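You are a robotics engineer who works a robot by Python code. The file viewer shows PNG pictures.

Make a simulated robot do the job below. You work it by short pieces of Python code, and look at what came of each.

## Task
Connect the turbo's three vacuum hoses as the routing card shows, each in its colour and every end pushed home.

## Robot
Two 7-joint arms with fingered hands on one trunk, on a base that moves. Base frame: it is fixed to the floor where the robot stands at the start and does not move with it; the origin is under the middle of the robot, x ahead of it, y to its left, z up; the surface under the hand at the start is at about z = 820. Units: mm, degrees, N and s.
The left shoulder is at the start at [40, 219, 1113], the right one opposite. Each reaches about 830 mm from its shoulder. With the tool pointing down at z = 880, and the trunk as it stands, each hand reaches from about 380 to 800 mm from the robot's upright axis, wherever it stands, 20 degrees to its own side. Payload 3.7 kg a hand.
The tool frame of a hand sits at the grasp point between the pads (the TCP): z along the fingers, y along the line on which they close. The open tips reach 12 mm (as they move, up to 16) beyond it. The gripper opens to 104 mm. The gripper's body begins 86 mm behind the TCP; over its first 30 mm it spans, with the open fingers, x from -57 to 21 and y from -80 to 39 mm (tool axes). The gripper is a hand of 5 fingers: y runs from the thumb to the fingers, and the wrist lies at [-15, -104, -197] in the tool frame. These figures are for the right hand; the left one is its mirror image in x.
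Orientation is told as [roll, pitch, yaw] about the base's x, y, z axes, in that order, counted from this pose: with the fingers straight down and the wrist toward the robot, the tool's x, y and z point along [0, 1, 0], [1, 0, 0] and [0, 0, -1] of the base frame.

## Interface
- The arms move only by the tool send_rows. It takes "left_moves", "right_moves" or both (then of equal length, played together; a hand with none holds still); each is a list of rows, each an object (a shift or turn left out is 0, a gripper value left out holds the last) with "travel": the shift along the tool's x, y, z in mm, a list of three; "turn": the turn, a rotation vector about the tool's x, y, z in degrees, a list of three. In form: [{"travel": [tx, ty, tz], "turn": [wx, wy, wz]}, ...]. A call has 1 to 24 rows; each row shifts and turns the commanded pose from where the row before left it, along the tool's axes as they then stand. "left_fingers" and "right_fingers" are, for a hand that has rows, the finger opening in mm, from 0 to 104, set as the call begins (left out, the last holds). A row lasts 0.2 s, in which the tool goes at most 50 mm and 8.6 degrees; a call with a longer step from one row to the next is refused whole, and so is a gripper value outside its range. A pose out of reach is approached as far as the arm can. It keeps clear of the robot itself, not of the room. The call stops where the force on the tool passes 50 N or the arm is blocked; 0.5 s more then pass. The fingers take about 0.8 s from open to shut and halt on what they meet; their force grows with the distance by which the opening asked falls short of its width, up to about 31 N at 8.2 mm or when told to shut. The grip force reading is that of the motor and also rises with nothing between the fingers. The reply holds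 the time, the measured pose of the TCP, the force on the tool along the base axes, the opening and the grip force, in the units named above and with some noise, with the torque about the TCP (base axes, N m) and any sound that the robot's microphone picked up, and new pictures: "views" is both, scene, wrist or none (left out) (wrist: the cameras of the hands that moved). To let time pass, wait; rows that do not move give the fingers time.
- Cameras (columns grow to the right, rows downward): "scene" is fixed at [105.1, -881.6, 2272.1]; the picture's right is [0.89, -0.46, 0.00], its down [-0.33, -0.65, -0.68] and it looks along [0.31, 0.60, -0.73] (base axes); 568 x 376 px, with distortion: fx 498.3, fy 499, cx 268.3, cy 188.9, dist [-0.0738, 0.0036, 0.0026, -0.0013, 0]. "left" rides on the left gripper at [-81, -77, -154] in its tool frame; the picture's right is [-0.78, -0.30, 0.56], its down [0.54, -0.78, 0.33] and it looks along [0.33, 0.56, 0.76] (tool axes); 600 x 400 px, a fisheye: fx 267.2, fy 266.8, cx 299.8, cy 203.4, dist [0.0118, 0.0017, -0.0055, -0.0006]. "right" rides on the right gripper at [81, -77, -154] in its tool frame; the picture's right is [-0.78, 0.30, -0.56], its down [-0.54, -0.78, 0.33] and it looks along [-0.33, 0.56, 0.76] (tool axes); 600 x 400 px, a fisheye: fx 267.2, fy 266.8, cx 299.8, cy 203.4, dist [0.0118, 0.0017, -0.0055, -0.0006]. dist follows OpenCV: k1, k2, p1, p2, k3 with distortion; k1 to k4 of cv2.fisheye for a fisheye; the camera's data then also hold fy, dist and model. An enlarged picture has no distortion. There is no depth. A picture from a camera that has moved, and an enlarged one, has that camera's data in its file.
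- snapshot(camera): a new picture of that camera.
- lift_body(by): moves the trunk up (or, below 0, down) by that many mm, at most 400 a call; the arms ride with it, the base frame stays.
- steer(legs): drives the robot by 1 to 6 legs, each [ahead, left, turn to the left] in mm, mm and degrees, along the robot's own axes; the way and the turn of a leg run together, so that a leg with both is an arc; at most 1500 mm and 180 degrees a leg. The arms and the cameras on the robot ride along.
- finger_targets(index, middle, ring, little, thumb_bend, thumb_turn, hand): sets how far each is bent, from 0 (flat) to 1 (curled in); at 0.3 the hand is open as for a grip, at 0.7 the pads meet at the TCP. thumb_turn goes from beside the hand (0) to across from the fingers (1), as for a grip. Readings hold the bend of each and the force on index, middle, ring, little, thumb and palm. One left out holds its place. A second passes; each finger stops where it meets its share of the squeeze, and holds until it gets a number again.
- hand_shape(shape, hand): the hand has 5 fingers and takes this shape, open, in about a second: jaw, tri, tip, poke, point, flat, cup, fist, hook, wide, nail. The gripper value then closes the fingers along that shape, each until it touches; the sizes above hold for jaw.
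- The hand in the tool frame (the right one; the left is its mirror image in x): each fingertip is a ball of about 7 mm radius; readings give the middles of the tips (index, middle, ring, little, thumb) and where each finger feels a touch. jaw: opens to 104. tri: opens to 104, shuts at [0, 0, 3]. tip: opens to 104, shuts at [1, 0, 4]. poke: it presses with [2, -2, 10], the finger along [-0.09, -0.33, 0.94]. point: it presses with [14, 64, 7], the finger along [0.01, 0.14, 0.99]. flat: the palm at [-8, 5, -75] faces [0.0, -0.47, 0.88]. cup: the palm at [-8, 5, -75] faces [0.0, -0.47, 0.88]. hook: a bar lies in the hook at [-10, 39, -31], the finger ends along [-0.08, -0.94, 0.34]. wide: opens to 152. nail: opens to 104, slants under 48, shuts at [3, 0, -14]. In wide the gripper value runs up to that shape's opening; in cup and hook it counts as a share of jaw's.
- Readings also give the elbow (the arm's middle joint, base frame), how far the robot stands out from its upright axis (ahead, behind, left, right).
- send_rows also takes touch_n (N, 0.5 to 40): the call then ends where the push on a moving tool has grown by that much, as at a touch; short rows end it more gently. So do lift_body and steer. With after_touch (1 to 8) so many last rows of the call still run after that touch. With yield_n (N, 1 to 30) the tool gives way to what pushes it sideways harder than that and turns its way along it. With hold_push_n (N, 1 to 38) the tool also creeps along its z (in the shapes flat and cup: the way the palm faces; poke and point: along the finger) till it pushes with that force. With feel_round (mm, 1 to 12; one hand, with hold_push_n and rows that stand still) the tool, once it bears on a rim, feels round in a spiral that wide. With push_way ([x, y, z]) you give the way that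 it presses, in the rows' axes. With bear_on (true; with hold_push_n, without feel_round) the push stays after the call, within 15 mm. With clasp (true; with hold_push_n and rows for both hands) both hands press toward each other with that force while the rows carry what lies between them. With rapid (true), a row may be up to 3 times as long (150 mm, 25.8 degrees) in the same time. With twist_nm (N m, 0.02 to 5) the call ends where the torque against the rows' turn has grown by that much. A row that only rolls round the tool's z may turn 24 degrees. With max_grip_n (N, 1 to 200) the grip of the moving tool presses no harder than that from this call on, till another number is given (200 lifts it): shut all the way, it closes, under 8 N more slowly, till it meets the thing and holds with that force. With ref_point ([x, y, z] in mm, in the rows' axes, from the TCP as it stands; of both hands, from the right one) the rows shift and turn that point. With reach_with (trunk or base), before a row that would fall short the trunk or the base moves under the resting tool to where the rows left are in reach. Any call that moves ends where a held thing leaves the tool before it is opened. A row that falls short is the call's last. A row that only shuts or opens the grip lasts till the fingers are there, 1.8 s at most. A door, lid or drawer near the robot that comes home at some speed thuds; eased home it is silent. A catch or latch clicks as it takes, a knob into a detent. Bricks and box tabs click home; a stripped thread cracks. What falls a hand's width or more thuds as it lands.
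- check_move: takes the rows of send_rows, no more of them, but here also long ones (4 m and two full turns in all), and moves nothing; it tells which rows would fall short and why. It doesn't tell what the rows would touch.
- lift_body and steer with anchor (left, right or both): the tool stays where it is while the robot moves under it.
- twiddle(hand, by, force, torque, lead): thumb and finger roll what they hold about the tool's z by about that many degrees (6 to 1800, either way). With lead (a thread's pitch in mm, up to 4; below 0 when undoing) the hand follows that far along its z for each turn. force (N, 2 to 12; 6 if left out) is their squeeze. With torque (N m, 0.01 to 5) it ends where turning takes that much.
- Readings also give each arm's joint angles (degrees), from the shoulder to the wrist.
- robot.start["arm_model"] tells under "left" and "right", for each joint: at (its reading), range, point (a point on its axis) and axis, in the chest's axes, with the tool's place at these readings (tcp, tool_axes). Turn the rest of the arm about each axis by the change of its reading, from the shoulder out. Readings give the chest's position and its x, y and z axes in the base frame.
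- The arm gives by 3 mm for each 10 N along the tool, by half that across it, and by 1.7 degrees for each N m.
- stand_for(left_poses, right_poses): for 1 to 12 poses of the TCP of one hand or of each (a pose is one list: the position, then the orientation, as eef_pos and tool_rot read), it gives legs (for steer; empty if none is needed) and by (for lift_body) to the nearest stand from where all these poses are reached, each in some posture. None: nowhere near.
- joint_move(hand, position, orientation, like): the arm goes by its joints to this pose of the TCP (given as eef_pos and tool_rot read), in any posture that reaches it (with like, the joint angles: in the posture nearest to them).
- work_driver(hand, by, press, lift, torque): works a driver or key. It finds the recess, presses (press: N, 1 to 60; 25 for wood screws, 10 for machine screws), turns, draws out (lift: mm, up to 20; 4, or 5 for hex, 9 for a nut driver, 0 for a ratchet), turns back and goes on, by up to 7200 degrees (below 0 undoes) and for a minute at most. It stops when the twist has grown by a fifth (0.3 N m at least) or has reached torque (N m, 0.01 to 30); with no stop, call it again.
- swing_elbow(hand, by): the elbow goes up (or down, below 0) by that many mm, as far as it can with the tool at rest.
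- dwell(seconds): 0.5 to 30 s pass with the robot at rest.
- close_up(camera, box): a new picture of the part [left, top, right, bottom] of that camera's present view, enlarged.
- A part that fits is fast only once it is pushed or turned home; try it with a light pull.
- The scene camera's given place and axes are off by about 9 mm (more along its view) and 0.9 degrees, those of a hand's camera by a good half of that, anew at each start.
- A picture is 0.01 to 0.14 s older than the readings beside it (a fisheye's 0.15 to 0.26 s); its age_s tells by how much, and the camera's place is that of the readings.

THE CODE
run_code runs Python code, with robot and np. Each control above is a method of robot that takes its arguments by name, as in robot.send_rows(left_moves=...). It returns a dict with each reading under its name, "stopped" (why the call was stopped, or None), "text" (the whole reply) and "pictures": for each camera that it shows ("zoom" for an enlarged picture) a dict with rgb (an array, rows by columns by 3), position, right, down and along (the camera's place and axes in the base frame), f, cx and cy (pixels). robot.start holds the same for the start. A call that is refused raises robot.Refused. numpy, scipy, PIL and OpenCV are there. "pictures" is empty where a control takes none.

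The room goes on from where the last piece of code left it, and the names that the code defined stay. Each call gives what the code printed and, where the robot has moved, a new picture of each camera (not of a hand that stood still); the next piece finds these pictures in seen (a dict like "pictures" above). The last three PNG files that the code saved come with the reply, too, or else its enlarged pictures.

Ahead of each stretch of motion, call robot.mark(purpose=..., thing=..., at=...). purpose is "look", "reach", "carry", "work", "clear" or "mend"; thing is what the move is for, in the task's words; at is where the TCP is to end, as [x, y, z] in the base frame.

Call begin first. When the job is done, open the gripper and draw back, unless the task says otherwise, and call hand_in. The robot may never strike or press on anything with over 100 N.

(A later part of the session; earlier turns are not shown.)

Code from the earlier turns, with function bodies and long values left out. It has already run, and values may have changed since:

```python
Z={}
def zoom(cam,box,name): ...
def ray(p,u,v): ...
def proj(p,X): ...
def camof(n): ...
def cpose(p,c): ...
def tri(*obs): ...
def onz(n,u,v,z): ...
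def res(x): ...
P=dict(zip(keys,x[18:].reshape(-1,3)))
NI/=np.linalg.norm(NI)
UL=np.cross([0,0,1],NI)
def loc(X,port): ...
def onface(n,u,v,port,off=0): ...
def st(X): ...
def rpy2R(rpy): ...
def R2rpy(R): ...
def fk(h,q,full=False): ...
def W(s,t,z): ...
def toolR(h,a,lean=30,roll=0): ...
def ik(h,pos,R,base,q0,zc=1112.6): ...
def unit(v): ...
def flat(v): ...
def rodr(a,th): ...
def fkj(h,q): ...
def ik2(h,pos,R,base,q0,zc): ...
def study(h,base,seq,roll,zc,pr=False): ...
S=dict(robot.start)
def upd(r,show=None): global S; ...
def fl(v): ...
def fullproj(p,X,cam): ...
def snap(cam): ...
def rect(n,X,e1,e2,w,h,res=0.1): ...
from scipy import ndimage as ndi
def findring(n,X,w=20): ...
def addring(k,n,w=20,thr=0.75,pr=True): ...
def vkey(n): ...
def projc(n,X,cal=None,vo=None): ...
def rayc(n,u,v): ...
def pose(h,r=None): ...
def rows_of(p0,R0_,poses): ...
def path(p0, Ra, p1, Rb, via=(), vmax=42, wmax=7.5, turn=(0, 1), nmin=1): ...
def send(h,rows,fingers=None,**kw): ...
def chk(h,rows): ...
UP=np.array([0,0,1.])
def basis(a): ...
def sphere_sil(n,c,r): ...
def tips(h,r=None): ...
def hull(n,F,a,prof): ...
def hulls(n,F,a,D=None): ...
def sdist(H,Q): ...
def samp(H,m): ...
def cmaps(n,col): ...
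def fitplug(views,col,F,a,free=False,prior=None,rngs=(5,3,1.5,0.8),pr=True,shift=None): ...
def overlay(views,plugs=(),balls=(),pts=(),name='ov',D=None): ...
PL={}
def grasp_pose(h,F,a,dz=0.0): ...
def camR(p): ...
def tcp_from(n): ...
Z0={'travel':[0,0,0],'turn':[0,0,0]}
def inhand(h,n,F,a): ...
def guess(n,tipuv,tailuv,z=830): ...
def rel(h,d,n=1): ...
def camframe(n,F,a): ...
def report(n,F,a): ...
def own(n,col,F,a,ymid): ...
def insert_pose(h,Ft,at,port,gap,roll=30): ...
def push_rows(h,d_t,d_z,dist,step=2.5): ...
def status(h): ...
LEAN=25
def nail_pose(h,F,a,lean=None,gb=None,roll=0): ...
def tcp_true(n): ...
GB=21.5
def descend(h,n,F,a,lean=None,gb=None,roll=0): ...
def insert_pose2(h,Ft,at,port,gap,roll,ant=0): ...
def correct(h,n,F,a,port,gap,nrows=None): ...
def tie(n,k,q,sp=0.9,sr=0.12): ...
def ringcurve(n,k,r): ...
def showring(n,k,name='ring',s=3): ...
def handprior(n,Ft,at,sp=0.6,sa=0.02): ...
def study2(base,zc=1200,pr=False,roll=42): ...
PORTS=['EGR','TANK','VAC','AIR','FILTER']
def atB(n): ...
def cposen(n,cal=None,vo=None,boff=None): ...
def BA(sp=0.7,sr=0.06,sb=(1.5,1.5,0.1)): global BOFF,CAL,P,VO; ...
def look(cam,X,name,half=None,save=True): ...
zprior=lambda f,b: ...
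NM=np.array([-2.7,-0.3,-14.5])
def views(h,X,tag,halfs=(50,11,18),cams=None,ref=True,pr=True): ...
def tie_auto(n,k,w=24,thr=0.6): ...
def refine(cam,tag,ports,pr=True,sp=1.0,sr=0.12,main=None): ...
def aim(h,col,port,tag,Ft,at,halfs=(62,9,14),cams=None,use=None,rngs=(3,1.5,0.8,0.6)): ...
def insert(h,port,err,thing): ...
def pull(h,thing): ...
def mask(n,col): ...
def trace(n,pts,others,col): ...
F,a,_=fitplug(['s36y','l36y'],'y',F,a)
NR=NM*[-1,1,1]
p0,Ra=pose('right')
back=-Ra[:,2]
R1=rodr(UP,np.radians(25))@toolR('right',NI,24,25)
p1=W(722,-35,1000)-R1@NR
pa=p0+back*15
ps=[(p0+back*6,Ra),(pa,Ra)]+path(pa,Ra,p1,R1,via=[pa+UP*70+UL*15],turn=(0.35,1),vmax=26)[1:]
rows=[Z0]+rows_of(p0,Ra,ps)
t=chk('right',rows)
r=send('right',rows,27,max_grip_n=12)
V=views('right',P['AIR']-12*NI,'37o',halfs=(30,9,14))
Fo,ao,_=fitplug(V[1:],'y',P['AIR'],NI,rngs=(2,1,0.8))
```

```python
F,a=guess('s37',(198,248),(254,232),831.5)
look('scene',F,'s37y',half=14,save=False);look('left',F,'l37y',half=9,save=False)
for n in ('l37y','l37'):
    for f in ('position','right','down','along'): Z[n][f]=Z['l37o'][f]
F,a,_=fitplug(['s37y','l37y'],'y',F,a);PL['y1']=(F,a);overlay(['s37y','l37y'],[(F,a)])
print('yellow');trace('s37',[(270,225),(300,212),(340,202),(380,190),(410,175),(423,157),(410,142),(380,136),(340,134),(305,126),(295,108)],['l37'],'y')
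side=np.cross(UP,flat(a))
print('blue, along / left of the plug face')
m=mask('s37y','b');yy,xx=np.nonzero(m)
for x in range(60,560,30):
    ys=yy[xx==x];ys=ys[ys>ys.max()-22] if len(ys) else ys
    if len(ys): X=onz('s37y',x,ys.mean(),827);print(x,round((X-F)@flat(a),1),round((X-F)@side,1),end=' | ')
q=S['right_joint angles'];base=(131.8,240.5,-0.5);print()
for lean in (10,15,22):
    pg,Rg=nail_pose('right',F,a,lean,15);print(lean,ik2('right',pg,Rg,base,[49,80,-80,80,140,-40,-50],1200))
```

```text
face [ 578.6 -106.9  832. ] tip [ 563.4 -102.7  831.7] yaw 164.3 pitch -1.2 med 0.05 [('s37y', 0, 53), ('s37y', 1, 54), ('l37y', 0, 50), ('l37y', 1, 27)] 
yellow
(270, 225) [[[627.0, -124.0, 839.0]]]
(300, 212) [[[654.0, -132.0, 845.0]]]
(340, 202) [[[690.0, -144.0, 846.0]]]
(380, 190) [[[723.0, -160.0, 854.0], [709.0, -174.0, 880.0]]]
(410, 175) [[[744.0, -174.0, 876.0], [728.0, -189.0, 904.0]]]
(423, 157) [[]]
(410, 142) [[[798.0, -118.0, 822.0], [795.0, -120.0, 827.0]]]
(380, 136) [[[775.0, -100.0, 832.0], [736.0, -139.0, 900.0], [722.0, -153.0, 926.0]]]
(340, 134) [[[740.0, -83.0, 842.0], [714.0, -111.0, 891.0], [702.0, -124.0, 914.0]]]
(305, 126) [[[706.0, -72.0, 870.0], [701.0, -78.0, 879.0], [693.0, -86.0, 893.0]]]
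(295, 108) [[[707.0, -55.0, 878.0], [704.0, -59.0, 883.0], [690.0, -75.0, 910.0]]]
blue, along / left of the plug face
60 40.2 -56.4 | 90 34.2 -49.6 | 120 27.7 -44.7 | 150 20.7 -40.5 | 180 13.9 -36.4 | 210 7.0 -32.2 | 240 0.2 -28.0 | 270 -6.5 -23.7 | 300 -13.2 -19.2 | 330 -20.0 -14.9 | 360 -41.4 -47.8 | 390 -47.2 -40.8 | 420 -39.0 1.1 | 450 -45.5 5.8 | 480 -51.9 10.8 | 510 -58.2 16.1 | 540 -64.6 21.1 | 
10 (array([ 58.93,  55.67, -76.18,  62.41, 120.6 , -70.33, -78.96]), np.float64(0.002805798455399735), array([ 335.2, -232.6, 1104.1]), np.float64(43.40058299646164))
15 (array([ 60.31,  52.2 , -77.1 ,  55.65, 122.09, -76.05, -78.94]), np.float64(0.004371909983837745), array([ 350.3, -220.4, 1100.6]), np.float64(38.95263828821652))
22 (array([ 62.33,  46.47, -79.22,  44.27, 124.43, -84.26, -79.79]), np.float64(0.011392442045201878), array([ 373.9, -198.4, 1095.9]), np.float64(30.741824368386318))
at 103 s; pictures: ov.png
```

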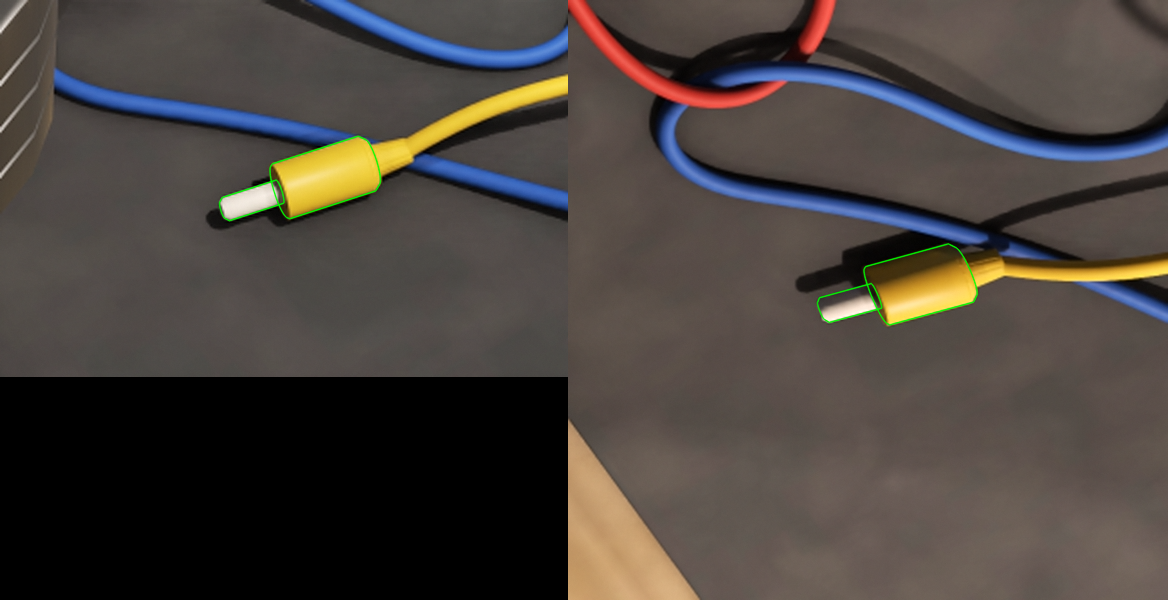

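```python
F,a=PL['y1'];side=np.cross(UP,flat(a))
pg,Rg=nail_pose('right',F+side*4.5,a,18,17.5);p1=pg+UP*30
p0,Ra=pose('right');ps=path(p0,Ra,p1,Rg,via=[p0-NI*90-UL*30+UP*10,p1+UP*80],turn=(0,0.85),vmax=30,wmax=8.0)
rows=rows_of(p0,Ra,ps);print([st(q+Q@NR).round().tolist() for q,Q in ps]);t=chk('right',rows);assert 'every row is in reach' in t
robot.mark(purpose='reach',thing='yellow hose, second end',at=fl(pg+side*16))
r=send('right',rows+[Z0]);status('right')
V=views('right',F+UP*8,'38',halfs=(62,10,18))
F,a,_=fitplug(V[:2],'y',F,a);PL['y1']=(F,a);report('r38',F,a)
T=tips('right');overlay(V,[(F,a)],[T[0],T[4]])
```

```text
[[718.0, -36.0, 1002.0], [709.0, -39.0, 1002.0], [698.0, -44.0, 1002.0], [687.0, -49.0, 1001.0], [677.0, -54.0, 998.0], [668.0, -59.0, 995.0], [659.0, -64.0, 992.0], [651.0, -69.0, 987.0], [643.0, -74.0, 981.0], [636.0, -79.0, 975.0], [630.0, -84.0, 968.0], [624.0, -89.0, 961.0], [618.0, -93.0, 953.0], [614.0, -98.0, 944.0], [609.0, -101.0, 935.0], [605.0, -105.0, 926.0], [602.0, -108.0, 916.0], [599.0, -110.0, 905.0], [596.0, -113.0, 893.0], [594.0, -116.0, 871.0], [594.0, -116.0, 861.0]]
21 rows: every row is in reach
right fingertips at the last pose, as now bent (base frame): [[609.0, -3.0, 858.0], [626.0, -30.0, 887.0], [643.0, -36.0, 889.0], [656.0, -39.0, 891.0], [604.0, -45.0, 860.0]]
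t 107.7 stopped None | pos [603.7 -24.7 844.3] st [ 593.  -115.9  844.3] rot [17.8, -0.4, 82.6] F [-0.3, -2.3, 0.2] w 26.5 g 0.1 ff [0.0, 0.0, 0.0, 0.0, 0.1, 0.1] q [61.8, 52.5, -73.6, 54.6, 121.0, -82.3, -76.0] el [ 350.7 -218.9 1110.2]
F st [-0.6 -2.2  0.2] M [0.02, -0.02, -0.01] [2.3, 20.6, -13.1] [1.8, -20.3, -15.1] None []
right [('EGR', 0.9), ('TANK', 0.9), ('VAC', 0.91)] vo [-0.44 -0.25 -0.08  0.12 -0.    0.02] cost 0.7
left [('EGR', 0.88), ('TANK', 0.91), ('VAC', 0.92), ('FILTER', 0.81)] vo [-0.51  0.1   0.29 -0.   -0.15  0.04] cost 0.8
face [ 579.  -106.4  832.4] tip [ 563.7 -102.1  832.1] yaw 164.2 pitch -1.2 med 0.06 [('r38', 0, 58), ('r38', 1, 56), ('l38', 0, 37), ('l38', 1, 33)] 
   in tool: face [10.51  4.72 17.13] axis [ 0.94 -0.    0.33] lean 19.2 tip [25.62  4.66 22.4 ]
at 108 s; pictures: scene, right, ov.png
```

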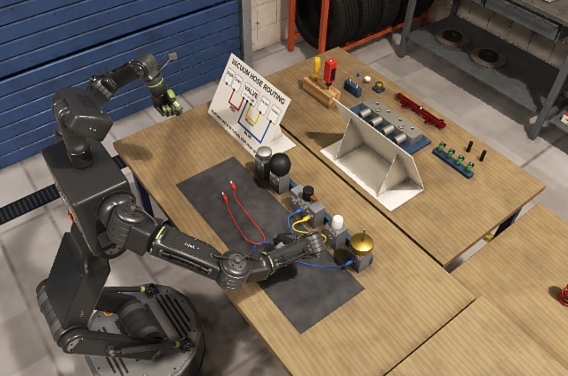

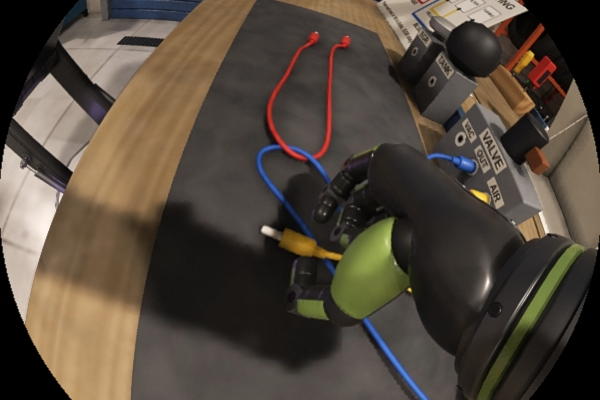

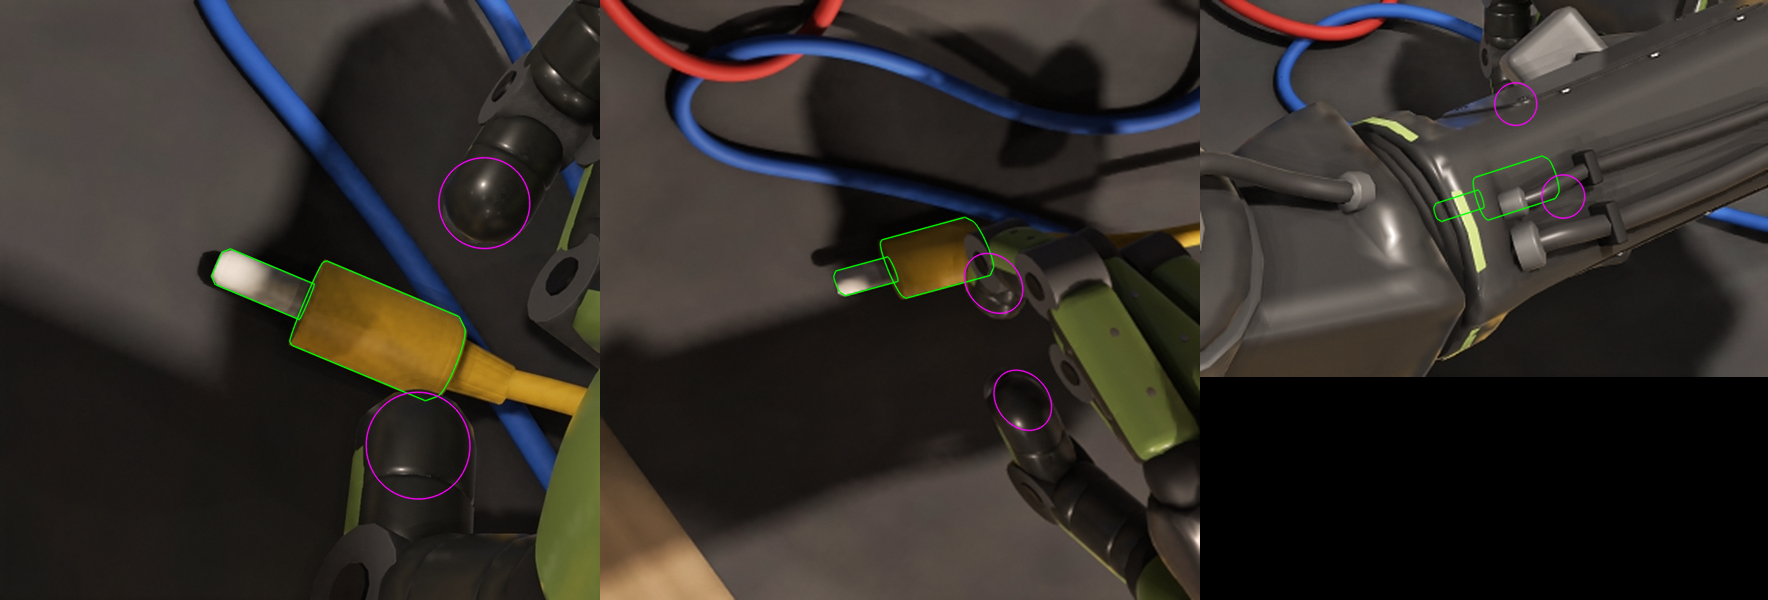

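```python
def nail_pose(h,F,a,lean=None,gb=None,roll=0):
    a=flat(a);R=toolR(h,a,lean or LEAN,roll);m=NM*np.array([1 if h=='left' else -1,1,1])
    return np.array(F)-(gb or GB)*a-R@m,R
side=np.cross(UP,flat(a));pg,Rg=nail_pose('right',F,a,18,17.0);p0,Ra=tcp_true('r38')
wp=[(4.5,21),(4.5,13),(5,7.5),(9,6.3),(14,6),(18.5,4.8),(21,2.5),(21.5,0.5),(21.5,-0.7)]
rows=rows_of(p0,Ra,[(pg+side*u+UP*v,Rg) for u,v in wp])
r=send('right',rows,touch_n=3);status('right');print([st(t) for t in tips('right')[[0,4]]])
V=views('right',F+side*15-8*a,'39',halfs=(55,10,18),cams=['right','left'])
overlay(V,[(F+side*16,a)],[tips('right')[0],tips('right')[4]])
```

```text
t 110.0 stopped None | pos [603.2 -41.1 818.4] st [ 590.  -132.   818.4] rot [18.1, -0.1, 83.2] F [0.4, 0.9, 3.1] w 27.4 g 0.1 ff [0.0, 0.0, 0.1, 0.0, 0.1, 0.0] q [59.7, 49.9, -74.2, 47.1, 121.3, -82.9, -82.3] el [ 356.2 -210.3 1098.3]
F st [0.5 0.8 3.1] M [0.07, 0.0, 0.04] [1.9, 20.7, -14.0] [1.8, -20.3, -15.1] None []
[array([ 598. , -112.8,  832.3]), array([ 587.4, -152.4,  833.3])]
right [('EGR', 0.91), ('TANK', 0.9), ('VAC', 0.91)] vo [-0.7  -1.01  0.5   0.06 -0.03 -0.  ] cost 1.0
left [('EGR', 0.88), ('TANK', 0.92), ('VAC', 0.92), ('FILTER', 0.94)] vo [-0.45  0.05  0.33  0.   -0.14  0.04] cost 0.8
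at 110 s; pictures: scene, right, ov.png
```

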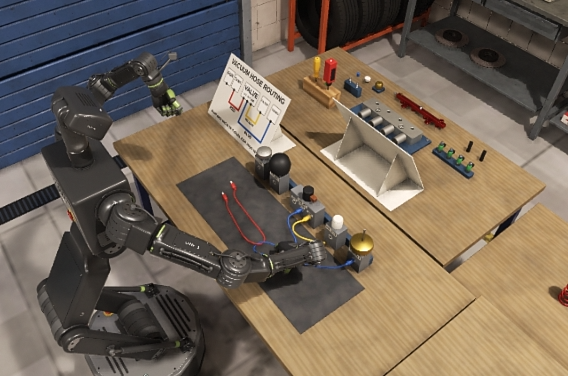

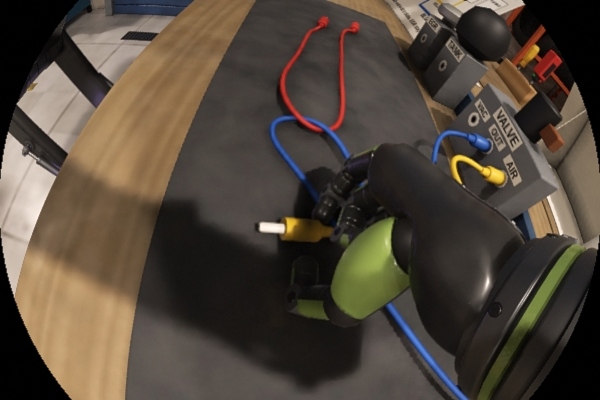

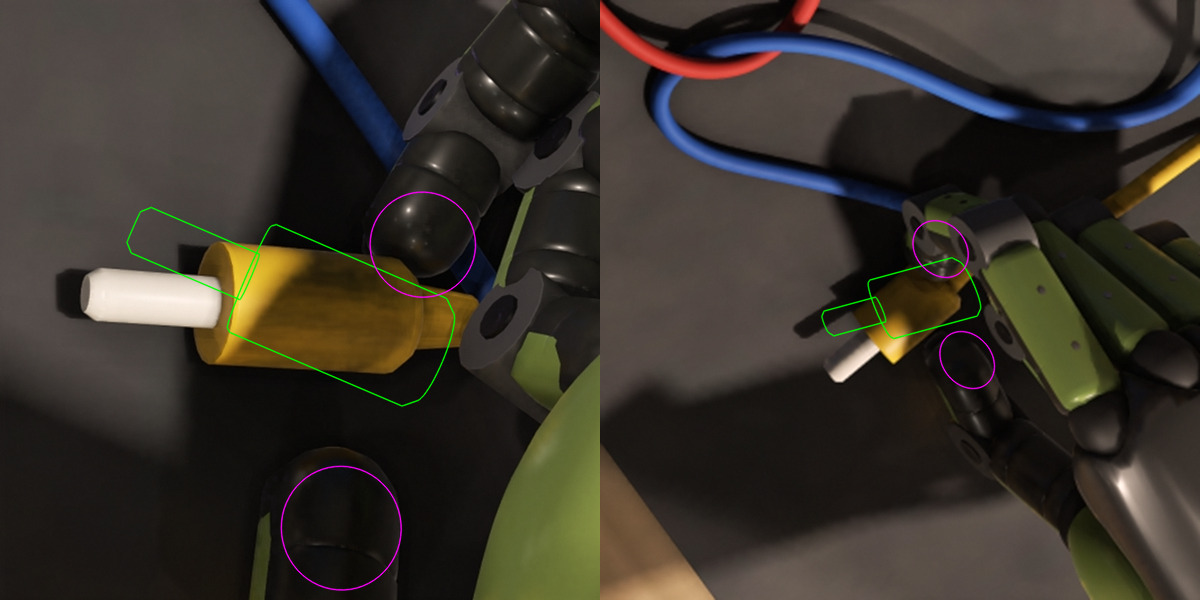

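```python
A=tri(('r39',85,294),('l39',230,376))[0];B=tri(('r39',470,320),('l39',366,276))[0];print(st(A),st(B))
a=unit(A-B);F=A-16*a
F,a,_=fitplug(V,'y',F,a);report('r39',F,a)
T=tips('right');overlay(V,[(F,a)],[T[0],T[4]])
print(S['right_finger forces'],S['right_force'],S['right_moment'])
p,R=tcp_true('r39');print('pinch',st(p+R@NR))
look('left',F-40*a,'l39b',half=18,save=False);look('scene',F-60*a,'s39b',half=30,save=False);overlay(['l39b','s39b'],name='ov2')
```

```text
[ 553.3 -129.7  836.6] [ 601.7 -123.9  835. ]
face [ 569.5 -127.1  834.4] tip [ 553.9 -129.3  836. ] yaw -171.9 pitch 5.8 med 0.06 [('r39', 0, 59), ('r39', 1, 52), ('l39', 0, 39), ('l39', 1, 30)] 
   in tool: face [22.44 -2.56 -8.3 ] axis [ 0.9  -0.4   0.19] lean 10.9 tip [36.8  -8.94 -5.27]
[0.0, 0.0, 0.1, 0.0, 0.1, 0.0] [0.4, 0.9, 3.1] [0.07, 0.0, 0.04]
pinch [ 590.1 -130.5  834.2]
at 110 s; pictures: ov.png, ov2.png
```

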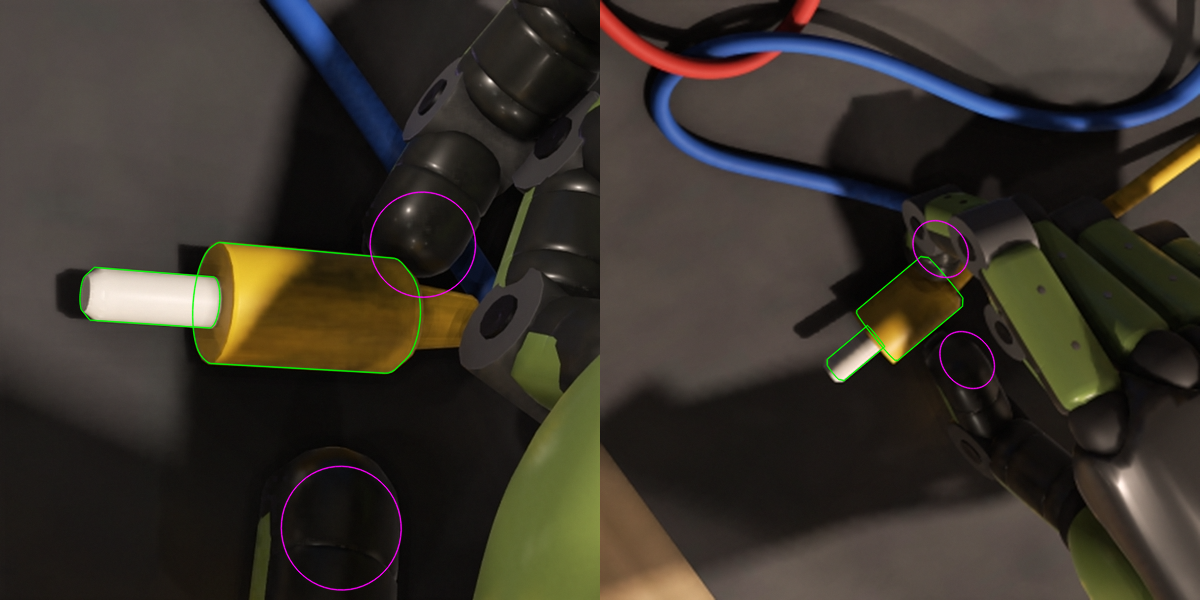

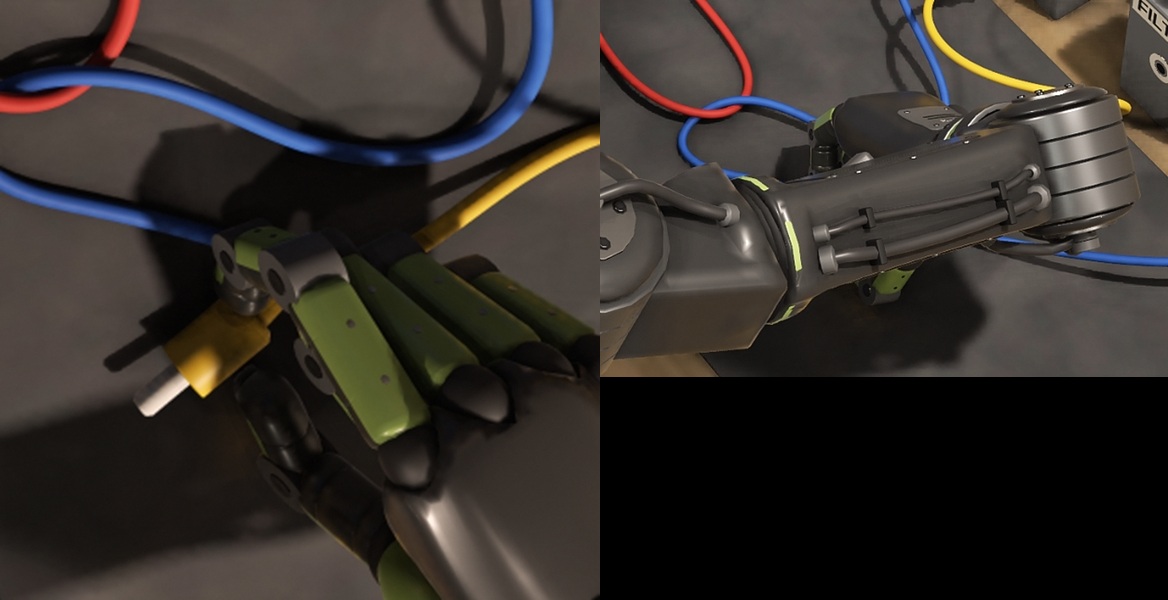

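```python
ah=rodr(UP,np.radians(-4))@flat(a);c=F-16*a;c[2]=832.4
Rg=toolR('right',ah,14,0);pg=c-Rg@NR;p0,Ra=tcp_true('r39')
ps=path(p0,Ra,pg+UP*1.5,Rg,via=[(p0+pg)/2+UP*2],vmax=5,wmax=6)+[(pg-UP*0.3,Rg)]
rows=rows_of(p0,Ra,ps);t=chk('right',rows);assert 'every row is in reach' in t
r=send('right',rows,touch_n=3);status('right');print([st(t) for t in tips('right')[[0,4]]])
V=views('right',F-8*a,'40',halfs=(55,10,18),cams=['right','left'])
F,a,_=fitplug(V,'y',F,a,rngs=(7,5,3,1.5,0.8));report('r40',F,a)
T=tips('right');overlay(V,[(F,a)],[T[0],T[4]]);p,R=tcp_true('r40');print('pinch',st(p+R@NR))
```

```text
7 rows: every row is in reach
right fingertips at the last pose, as now bent (base frame): [[594.0, -15.0, 828.0], [617.0, -34.0, 858.0], [635.0, -34.0, 862.0], [649.0, -33.0, 865.0], [604.0, -55.0, 830.0]]
t 112.2 stopped stopped in row 7 (right hand): the force on the tool changed by as much as was asked; the commanded pose now lies on the row's line, as far along as the tool got | pos [598.1 -36.1 816.3] st [ 585.7 -126.3  816.3] rot [14.0, 0.2, 102.6] F [0.7, -0.4, 1.4] w 26.7 g 0.1 ff [0.0, 0.1, 0.0, 0.0, 0.6, 0.0] q [61.9, 45.8, -75.2, 44.9, 115.3, -90.4, -97.2] el [ 377.6 -193.3 1100.7]
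F st [ 0.6 -0.5  1.4] M [0.0, 0.0, -0.03] [1.8, 20.4, -13.7] [2.4, -20.8, -15.0] [None, None, None, None, [-1.8, -24.1, -6.7]] []
[array([ 585.9, -105.8,  830. ]), array([ 588.4, -146.9,  831.5])]
right [('EGR', 0.91), ('TANK', 0.9), ('VAC', 0.91)] vo [-0.97 -0.33  0.57  0.21 -0.    0.02] cost 1.8
left [('EGR', 0.88), ('TANK', 0.92), ('VAC', 0.92), ('FILTER', 0.93)] vo [-0.53 -0.03  0.27  0.   -0.13  0.04] cost 0.8
face [ 562.  -125.1  833.4] tip [ 546.4 -127.8  834.2] yaw -170.2 pitch 3.0 med 0.04 [('r40', 0, 62), ('r40', 1, 54), ('l40', 0, 23), ('l40', 1, 32)] 
   in tool: face [ 24.99   2.71 -10.22] axis [ 0.98 -0.1   0.19] lean 11.0 tip [40.61  1.09 -7.16]
pinch [ 584.8 -126.6  832.2]
at 112 s; pictures: scene, right, ov.png
```

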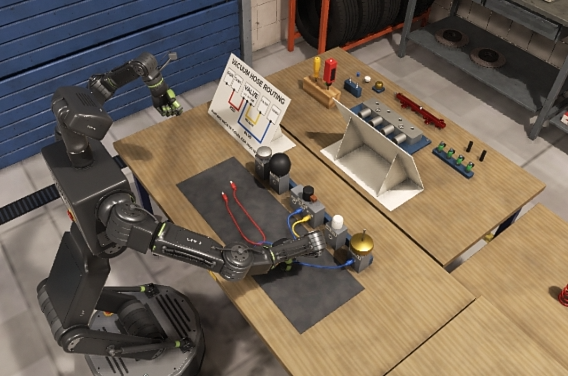

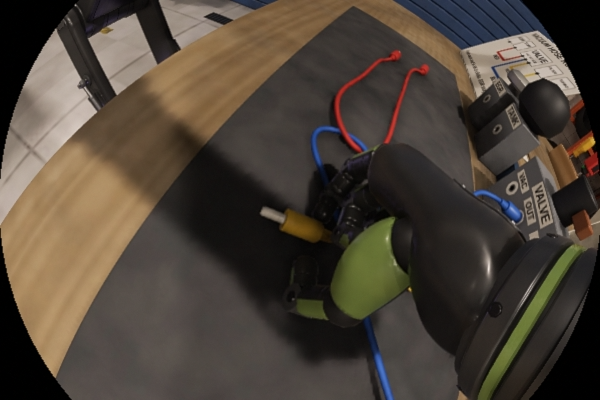

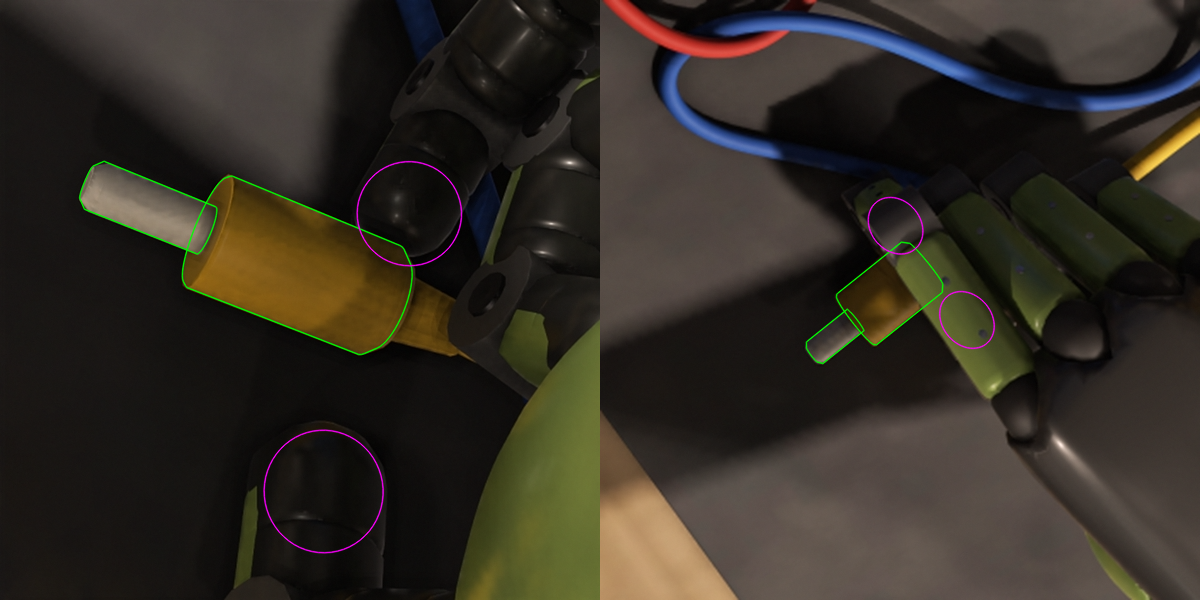

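```python
ah=rodr(UP,np.radians(-3))@flat(a);c=F-16.5*a;c[2]=832.2
Rg=toolR('right',ah,15,0);pg=c-Rg@NR;p0,Ra=tcp_true('r40')
ps=path(p0,Ra,pg-UP*0.2,Rg,via=[p0+UP*4,pg+UP*4],vmax=4,wmax=6)
r=send('right',rows_of(p0,Ra,ps),touch_n=3);status('right')
V=views('right',F-8*a,'41',halfs=(55,10,18),cams=['right','left'],pr=False)
F,a,_=fitplug(V,'y',F,a,rngs=(7,5,3,1.5,0.8));report('r41',F,a)
T=tips('right');overlay(V,[(F,a)],[T[0],T[4]]);p,R=tcp_true('r41');print('pinch',st(p+R@NR))
```

```text
t 113.4 stopped None | pos [589.8 -33.9 816.9] st [ 577.9 -122.9  816.9] rot [14.3, 0.0, 105.2] F [0.3, 0.2, 1.8] w 27.4 g 0.0 ff [0.0, 0.0, 0.0, 0.1, 1.7, 0.0] q [61.6, 46.2, -75.4, 47.1, 114.8, -91.1, -97.7] el [ 373.3 -197.3 1096.4]
F st [0.3 0.2 1.8] M [-0.03, 0.01, 0.02] [2.2, 21.0, -13.9] [1.4, -21.3, -15.8] [None, None, None, None, [-2.5, -23.1, -7.8]] []
face [ 561.6 -125.2  832.8] tip [ 546.  -127.9  833.2] yaw -170.3 pitch 1.3 med 0.04 [('r41', 0, 62), ('r41', 1, 54), ('l41', 0, 16), ('l41', 1, 29)] 
   in tool: face [ 19.17  -1.83 -10.82] axis [ 0.97 -0.06  0.23] lean 13.0 tip [34.74 -2.71 -7.22]
pinch [ 578.2 -121.8  832.3]
at 113 s; pictures: scene, right, ov.png
```

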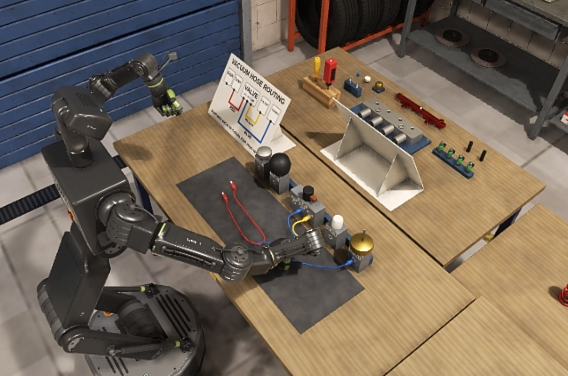

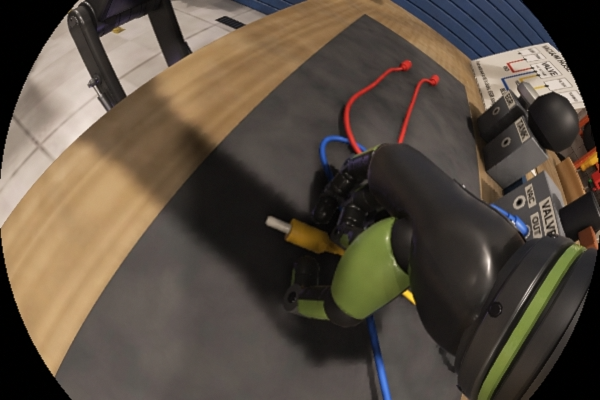

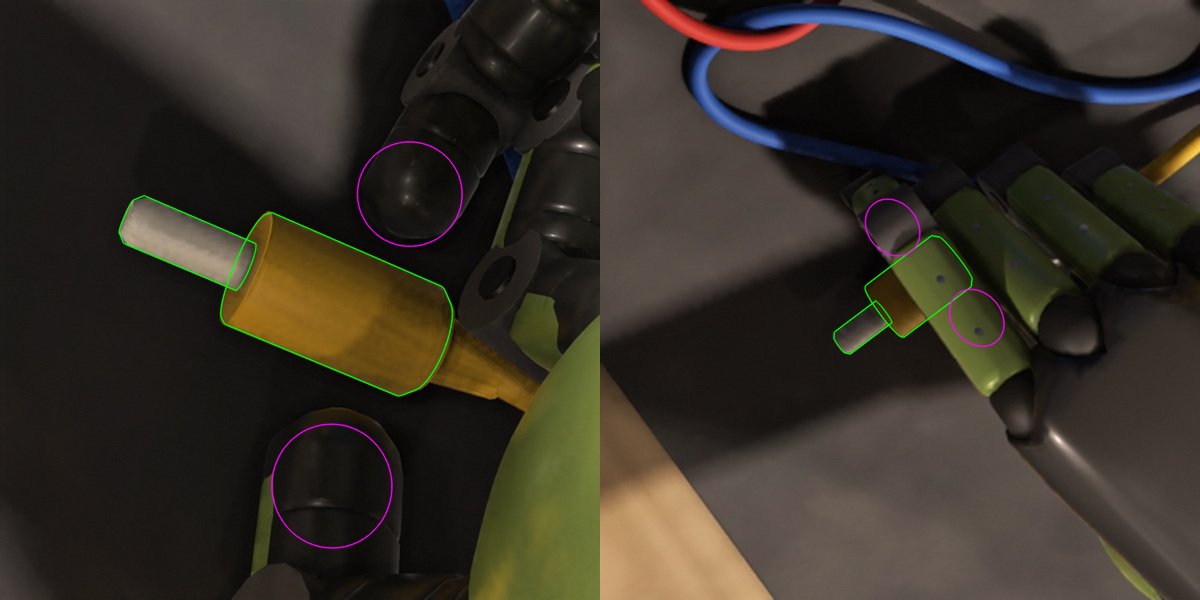

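```python
r=send('right',[Z0],0,max_grip_n=8);status('right')
assert 6<r['right_width']<15
V=views('right',F-8*a,'42',halfs=(55,10,18),cams=['right','left'],pr=False)
F,a,_=fitplug(V,'y',F,a);Ft,at=report('r42',F,a)
p0,Ra=tcp_true('r42');ah=np.cos(np.radians(70))*NI+np.sin(np.radians(70))*UL
R1=toolR('right',ah,13,10);p1=W(615,-205,900)-R1@NR
ps=path(p0,Ra,p1,R1,via=[p0+UP*75],turn=(0.15,1),vmax=20,wmax=7.5)
rows=rows_of(p0,Ra,ps);t=chk('right',rows);assert 'every row is in reach' in t
robot.mark(purpose='carry',thing='yellow hose end to FILTER',at=fl(insert_pose('right',Ft,at,'FILTER',15,35)[0]))
r=send('right',rows,max_grip_n=14);status('right')
p,R=pose('right');V=views('right',p+R@Ft,'43',halfs=(60,32,45),pr=False)
p,R=tcp_true('r43');F,a,_=fitplug(V[:2],'y',p+R@Ft,R@at);Ft2,at2=report('r43',F,a)
overlay(V,[(F,a)])
```

```text
t 114.9 stopped None | pos [589.5 -34.3 816.5] st [ 577.5 -123.2  816.5] rot [14.3, 0.0, 105.2] F [0.7, -1.0, 1.6] w 9.9 g 3.5 ff [7.2, 0.0, 0.0, 0.1, 7.7, 0.1] q [61.5, 46.2, -75.4, 47.1, 114.8, -91.1, -97.7] el [ 373.3 -197.3 1096.4]
F st [ 0.5 -1.1  1.6] M [0.0, 0.0, -0.01] [2.9, 10.5, -13.5] [3.6, -15.0, -15.2] [[3.0, 7.1, -13.7], None, None, None, [3.1, -9.1, -13.6]] []
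face [ 561.5 -127.1  832.2] tip [ 546.  -130.2  832.1] yaw -169.0 pitch -0.4 med 0.04 [('r42', 0, 51), ('r42', 1, 55), ('l42', 0, 13), ('l42', 1, 29)] 
   in tool: face [ 19.    -3.35 -10.82] axis [ 0.96 -0.08  0.25] lean 14.7 tip [34.42 -4.59 -6.76]
19 rows: every row is in reach
right fingertips at the last pose, as now bent (base frame): [[652.0, -110.0, 896.0], [641.0, -127.0, 932.0], [634.0, -144.0, 938.0], [632.0, -155.0, 941.0], [628.0, -105.0, 902.0]]
t 119.9 stopped None | pos [ 640.1 -106.1  885.7] st [ 616.6 -201.9  885.7] rot [12.9, 10.3, -10.9] F [0.1, 0.0, 0.1] w 9.4 g 6.6 ff [6.1, 0.1, 0.0, 0.0, 6.1, 0.0] q [65.0, 76.9, -79.6, 91.4, 75.8, -47.9, 43.2] el [ 250.2 -282.  1161.5]
F st [ 0.1 -0.   0.1] M [-0.03, 0.01, 0.0] [3.1, 11.3, -12.8] [3.6, -15.0, -15.2] [[2.5, 6.3, -13.4], None, None, None, [2.4, -8.1, -14.4]] []
face [ 620.9 -188.1  895.2] tip [ 625.2 -172.8  894.3] yaw 74.5 pitch -3.2 med 0.15 [('r43', 0, 45), ('r43', 1, 52), ('l43', 0, 31), ('l43', 1, 15)] 
   in tool: face [17.19 -1.81 -6.38] axis [ 0.96 -0.06  0.29] lean 16.6 tip [32.49 -2.79 -1.8 ]
at 121 s; pictures: scene, right, ov.png
```

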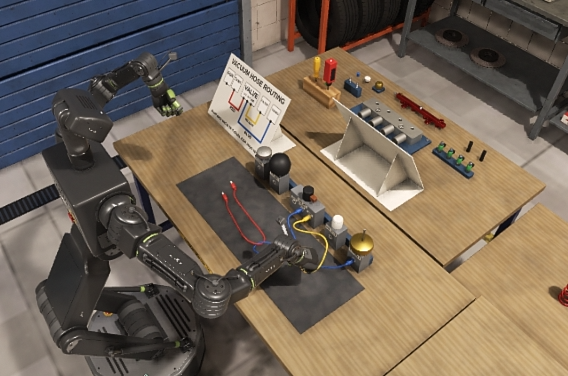

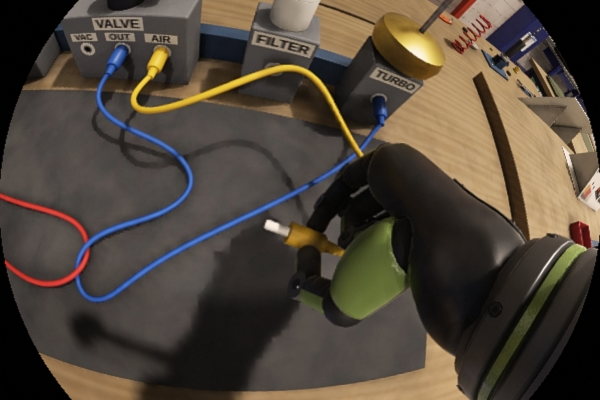

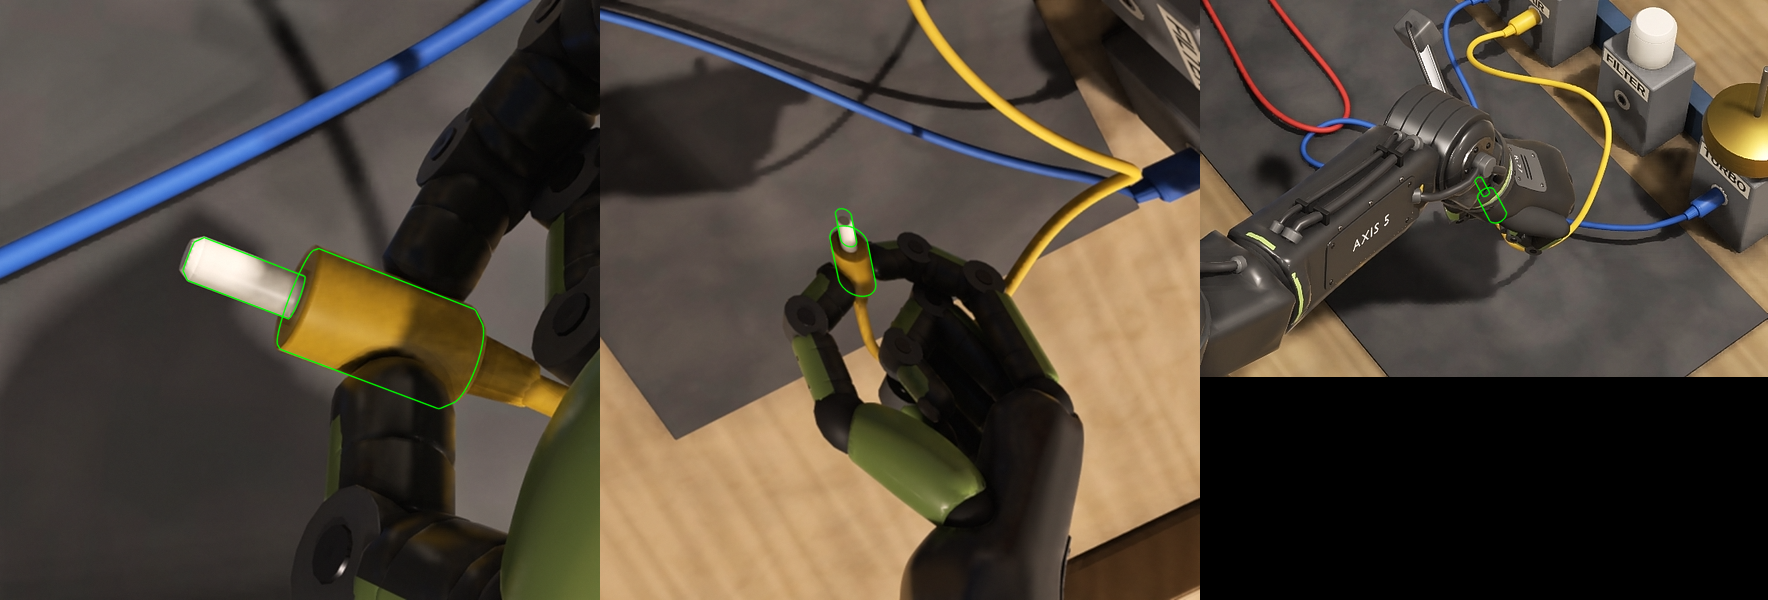

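```python
look('left',W(700,-150,870),'l43b',half=32,save=False)
r=robot.close_up(camera='right',box=[120,30,400,180]);Z['r43b']=r['pictures']['zoom'];Z['r43b']['standB']=True
for n,m in [('l43b','l43'),('r43b','r43')]:
    for f in ('position','right','down','along'): Z[n][f]=Z[m][f]
trace('s43',[(295,33),(272,45),(275,62),(300,73),(340,82),(375,90),(400,107),(409,135),(403,175),(388,210),(365,238),(335,250),(307,240)],['r43b','l43b'],'y')
overlay(['s43','l43b','r43b'])
```

```text
(295, 33) [[[737.0, -56.0, 883.0]], [[743.0, -50.0, 872.0], [702.0, -95.0, 948.0], [689.0, -109.0, 970.0]]]
(272, 45) [[[714.0, -53.0, 880.0]], [[717.0, -51.0, 876.0], [693.0, -78.0, 921.0], [662.0, -113.0, 978.0]]]
(275, 62) [[[698.0, -77.0, 894.0], [683.0, -94.0, 922.0], [679.0, -99.0, 930.0], [641.0, -142.0, 1002.0], [622.0, -164.0, 1038.0]], [[701.0, -74.0, 888.0]]]
(300, 73) [[[710.0, -97.0, 890.0], [650.0, -162.0, 1002.0], [636.0, -177.0, 1028.0]], [[730.0, -75.0, 852.0], [698.0, -109.0, 911.0], [672.0, -138.0, 960.0]]]
(340, 82) [[[736.0, -119.0, 880.0], [688.0, -168.0, 968.0], [664.0, -192.0, 1011.0]], [[760.0, -94.0, 837.0], [712.0, -143.0, 924.0], [702.0, -154.0, 943.0]]]
(375, 90) [[[754.0, -143.0, 882.0], [689.0, -206.0, 996.0]], [[786.0, -112.0, 824.0], [783.0, -116.0, 830.0], [729.0, -168.0, 926.0], [726.0, -171.0, 932.0]]]
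(400, 107) [[[737.0, -190.0, 921.0], [702.0, -223.0, 983.0]], [[737.0, -190.0, 920.0]]]
(409, 135) [[[732.0, -209.0, 908.0], [729.0, -211.0, 912.0]], [[735.0, -206.0, 902.0], [731.0, -210.0, 908.0]]]
(403, 175) [[[708.0, -231.0, 897.0], [706.0, -233.0, 901.0]], [[723.0, -217.0, 868.0], [707.0, -232.0, 899.0]]]
(388, 210) [[], [[714.0, -215.0, 823.0], [674.0, -251.0, 900.0]]]
(365, 238) [[], []]
(335, 250) [[], []]
(307, 240) [[[621.0, -218.0, 864.0]], [[614.0, -226.0, 880.0], [605.0, -235.0, 900.0]]]
at 121 s; pictures: ov.png
```

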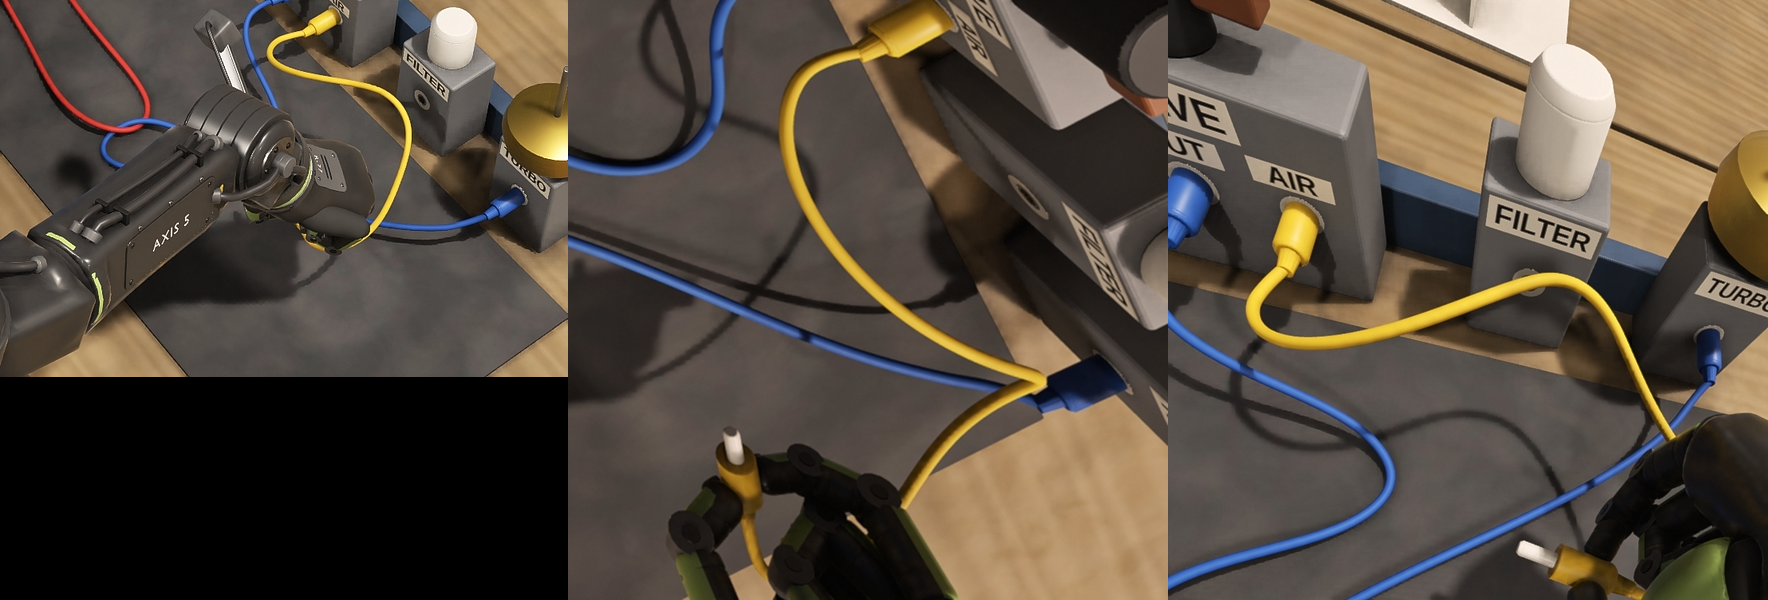

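```python
p0,Ra=tcp_true('r43');pI,R1=insert_pose('right',Ft,at,'FILTER',15,40);p1=W(660,-178,952)-R1@NR
ps=path(p0,Ra,p1,R1,via=[p0+UP*45],turn=(0,1),vmax=20,wmax=7.5)
rows=rows_of(p0,Ra,ps);t=chk('right',rows);assert 'every row is in reach' in t
r=send('right',rows);status('right')
def hoseviews(tag,X,halfs=(150,34,45)):
    V=views('right',X,tag,halfs=halfs,pr=False);overlay(V);return V
V=hoseviews('44',W(680,-160,900))
```

```text
13 rows: every row is in reach
right fingertips at the last pose, as now bent (base frame): [[680.0, -84.0, 943.0], [661.0, -103.0, 984.0], [643.0, -104.0, 988.0], [630.0, -104.0, 991.0], [678.0, -66.0, 960.0]]
t 124.1 stopped None | pos [677.8 -66.3 939.1] st [ 659.9 -168.2  939.1] rot [11.1, 40.1, -87.4] F [-0.3, 1.0, 0.8] w 9.3 g 6.5 ff [6.0, 0.0, 0.0, 0.0, 6.0, 0.0] q [72.1, 64.8, -72.9, 80.8, 81.7, -80.4, 117.5] el [ 311.3 -258.4 1158.6]
F st [-0.1  1.   0.8] M [0.02, 0.01, -0.03] [3.1, 11.3, -12.8] [3.6, -15.0, -15.2] [[2.7, 5.8, -12.8], None, None, None, [2.7, -8.3, -14.1]] []
at 125 s; pictures: scene, right, ov.png
```

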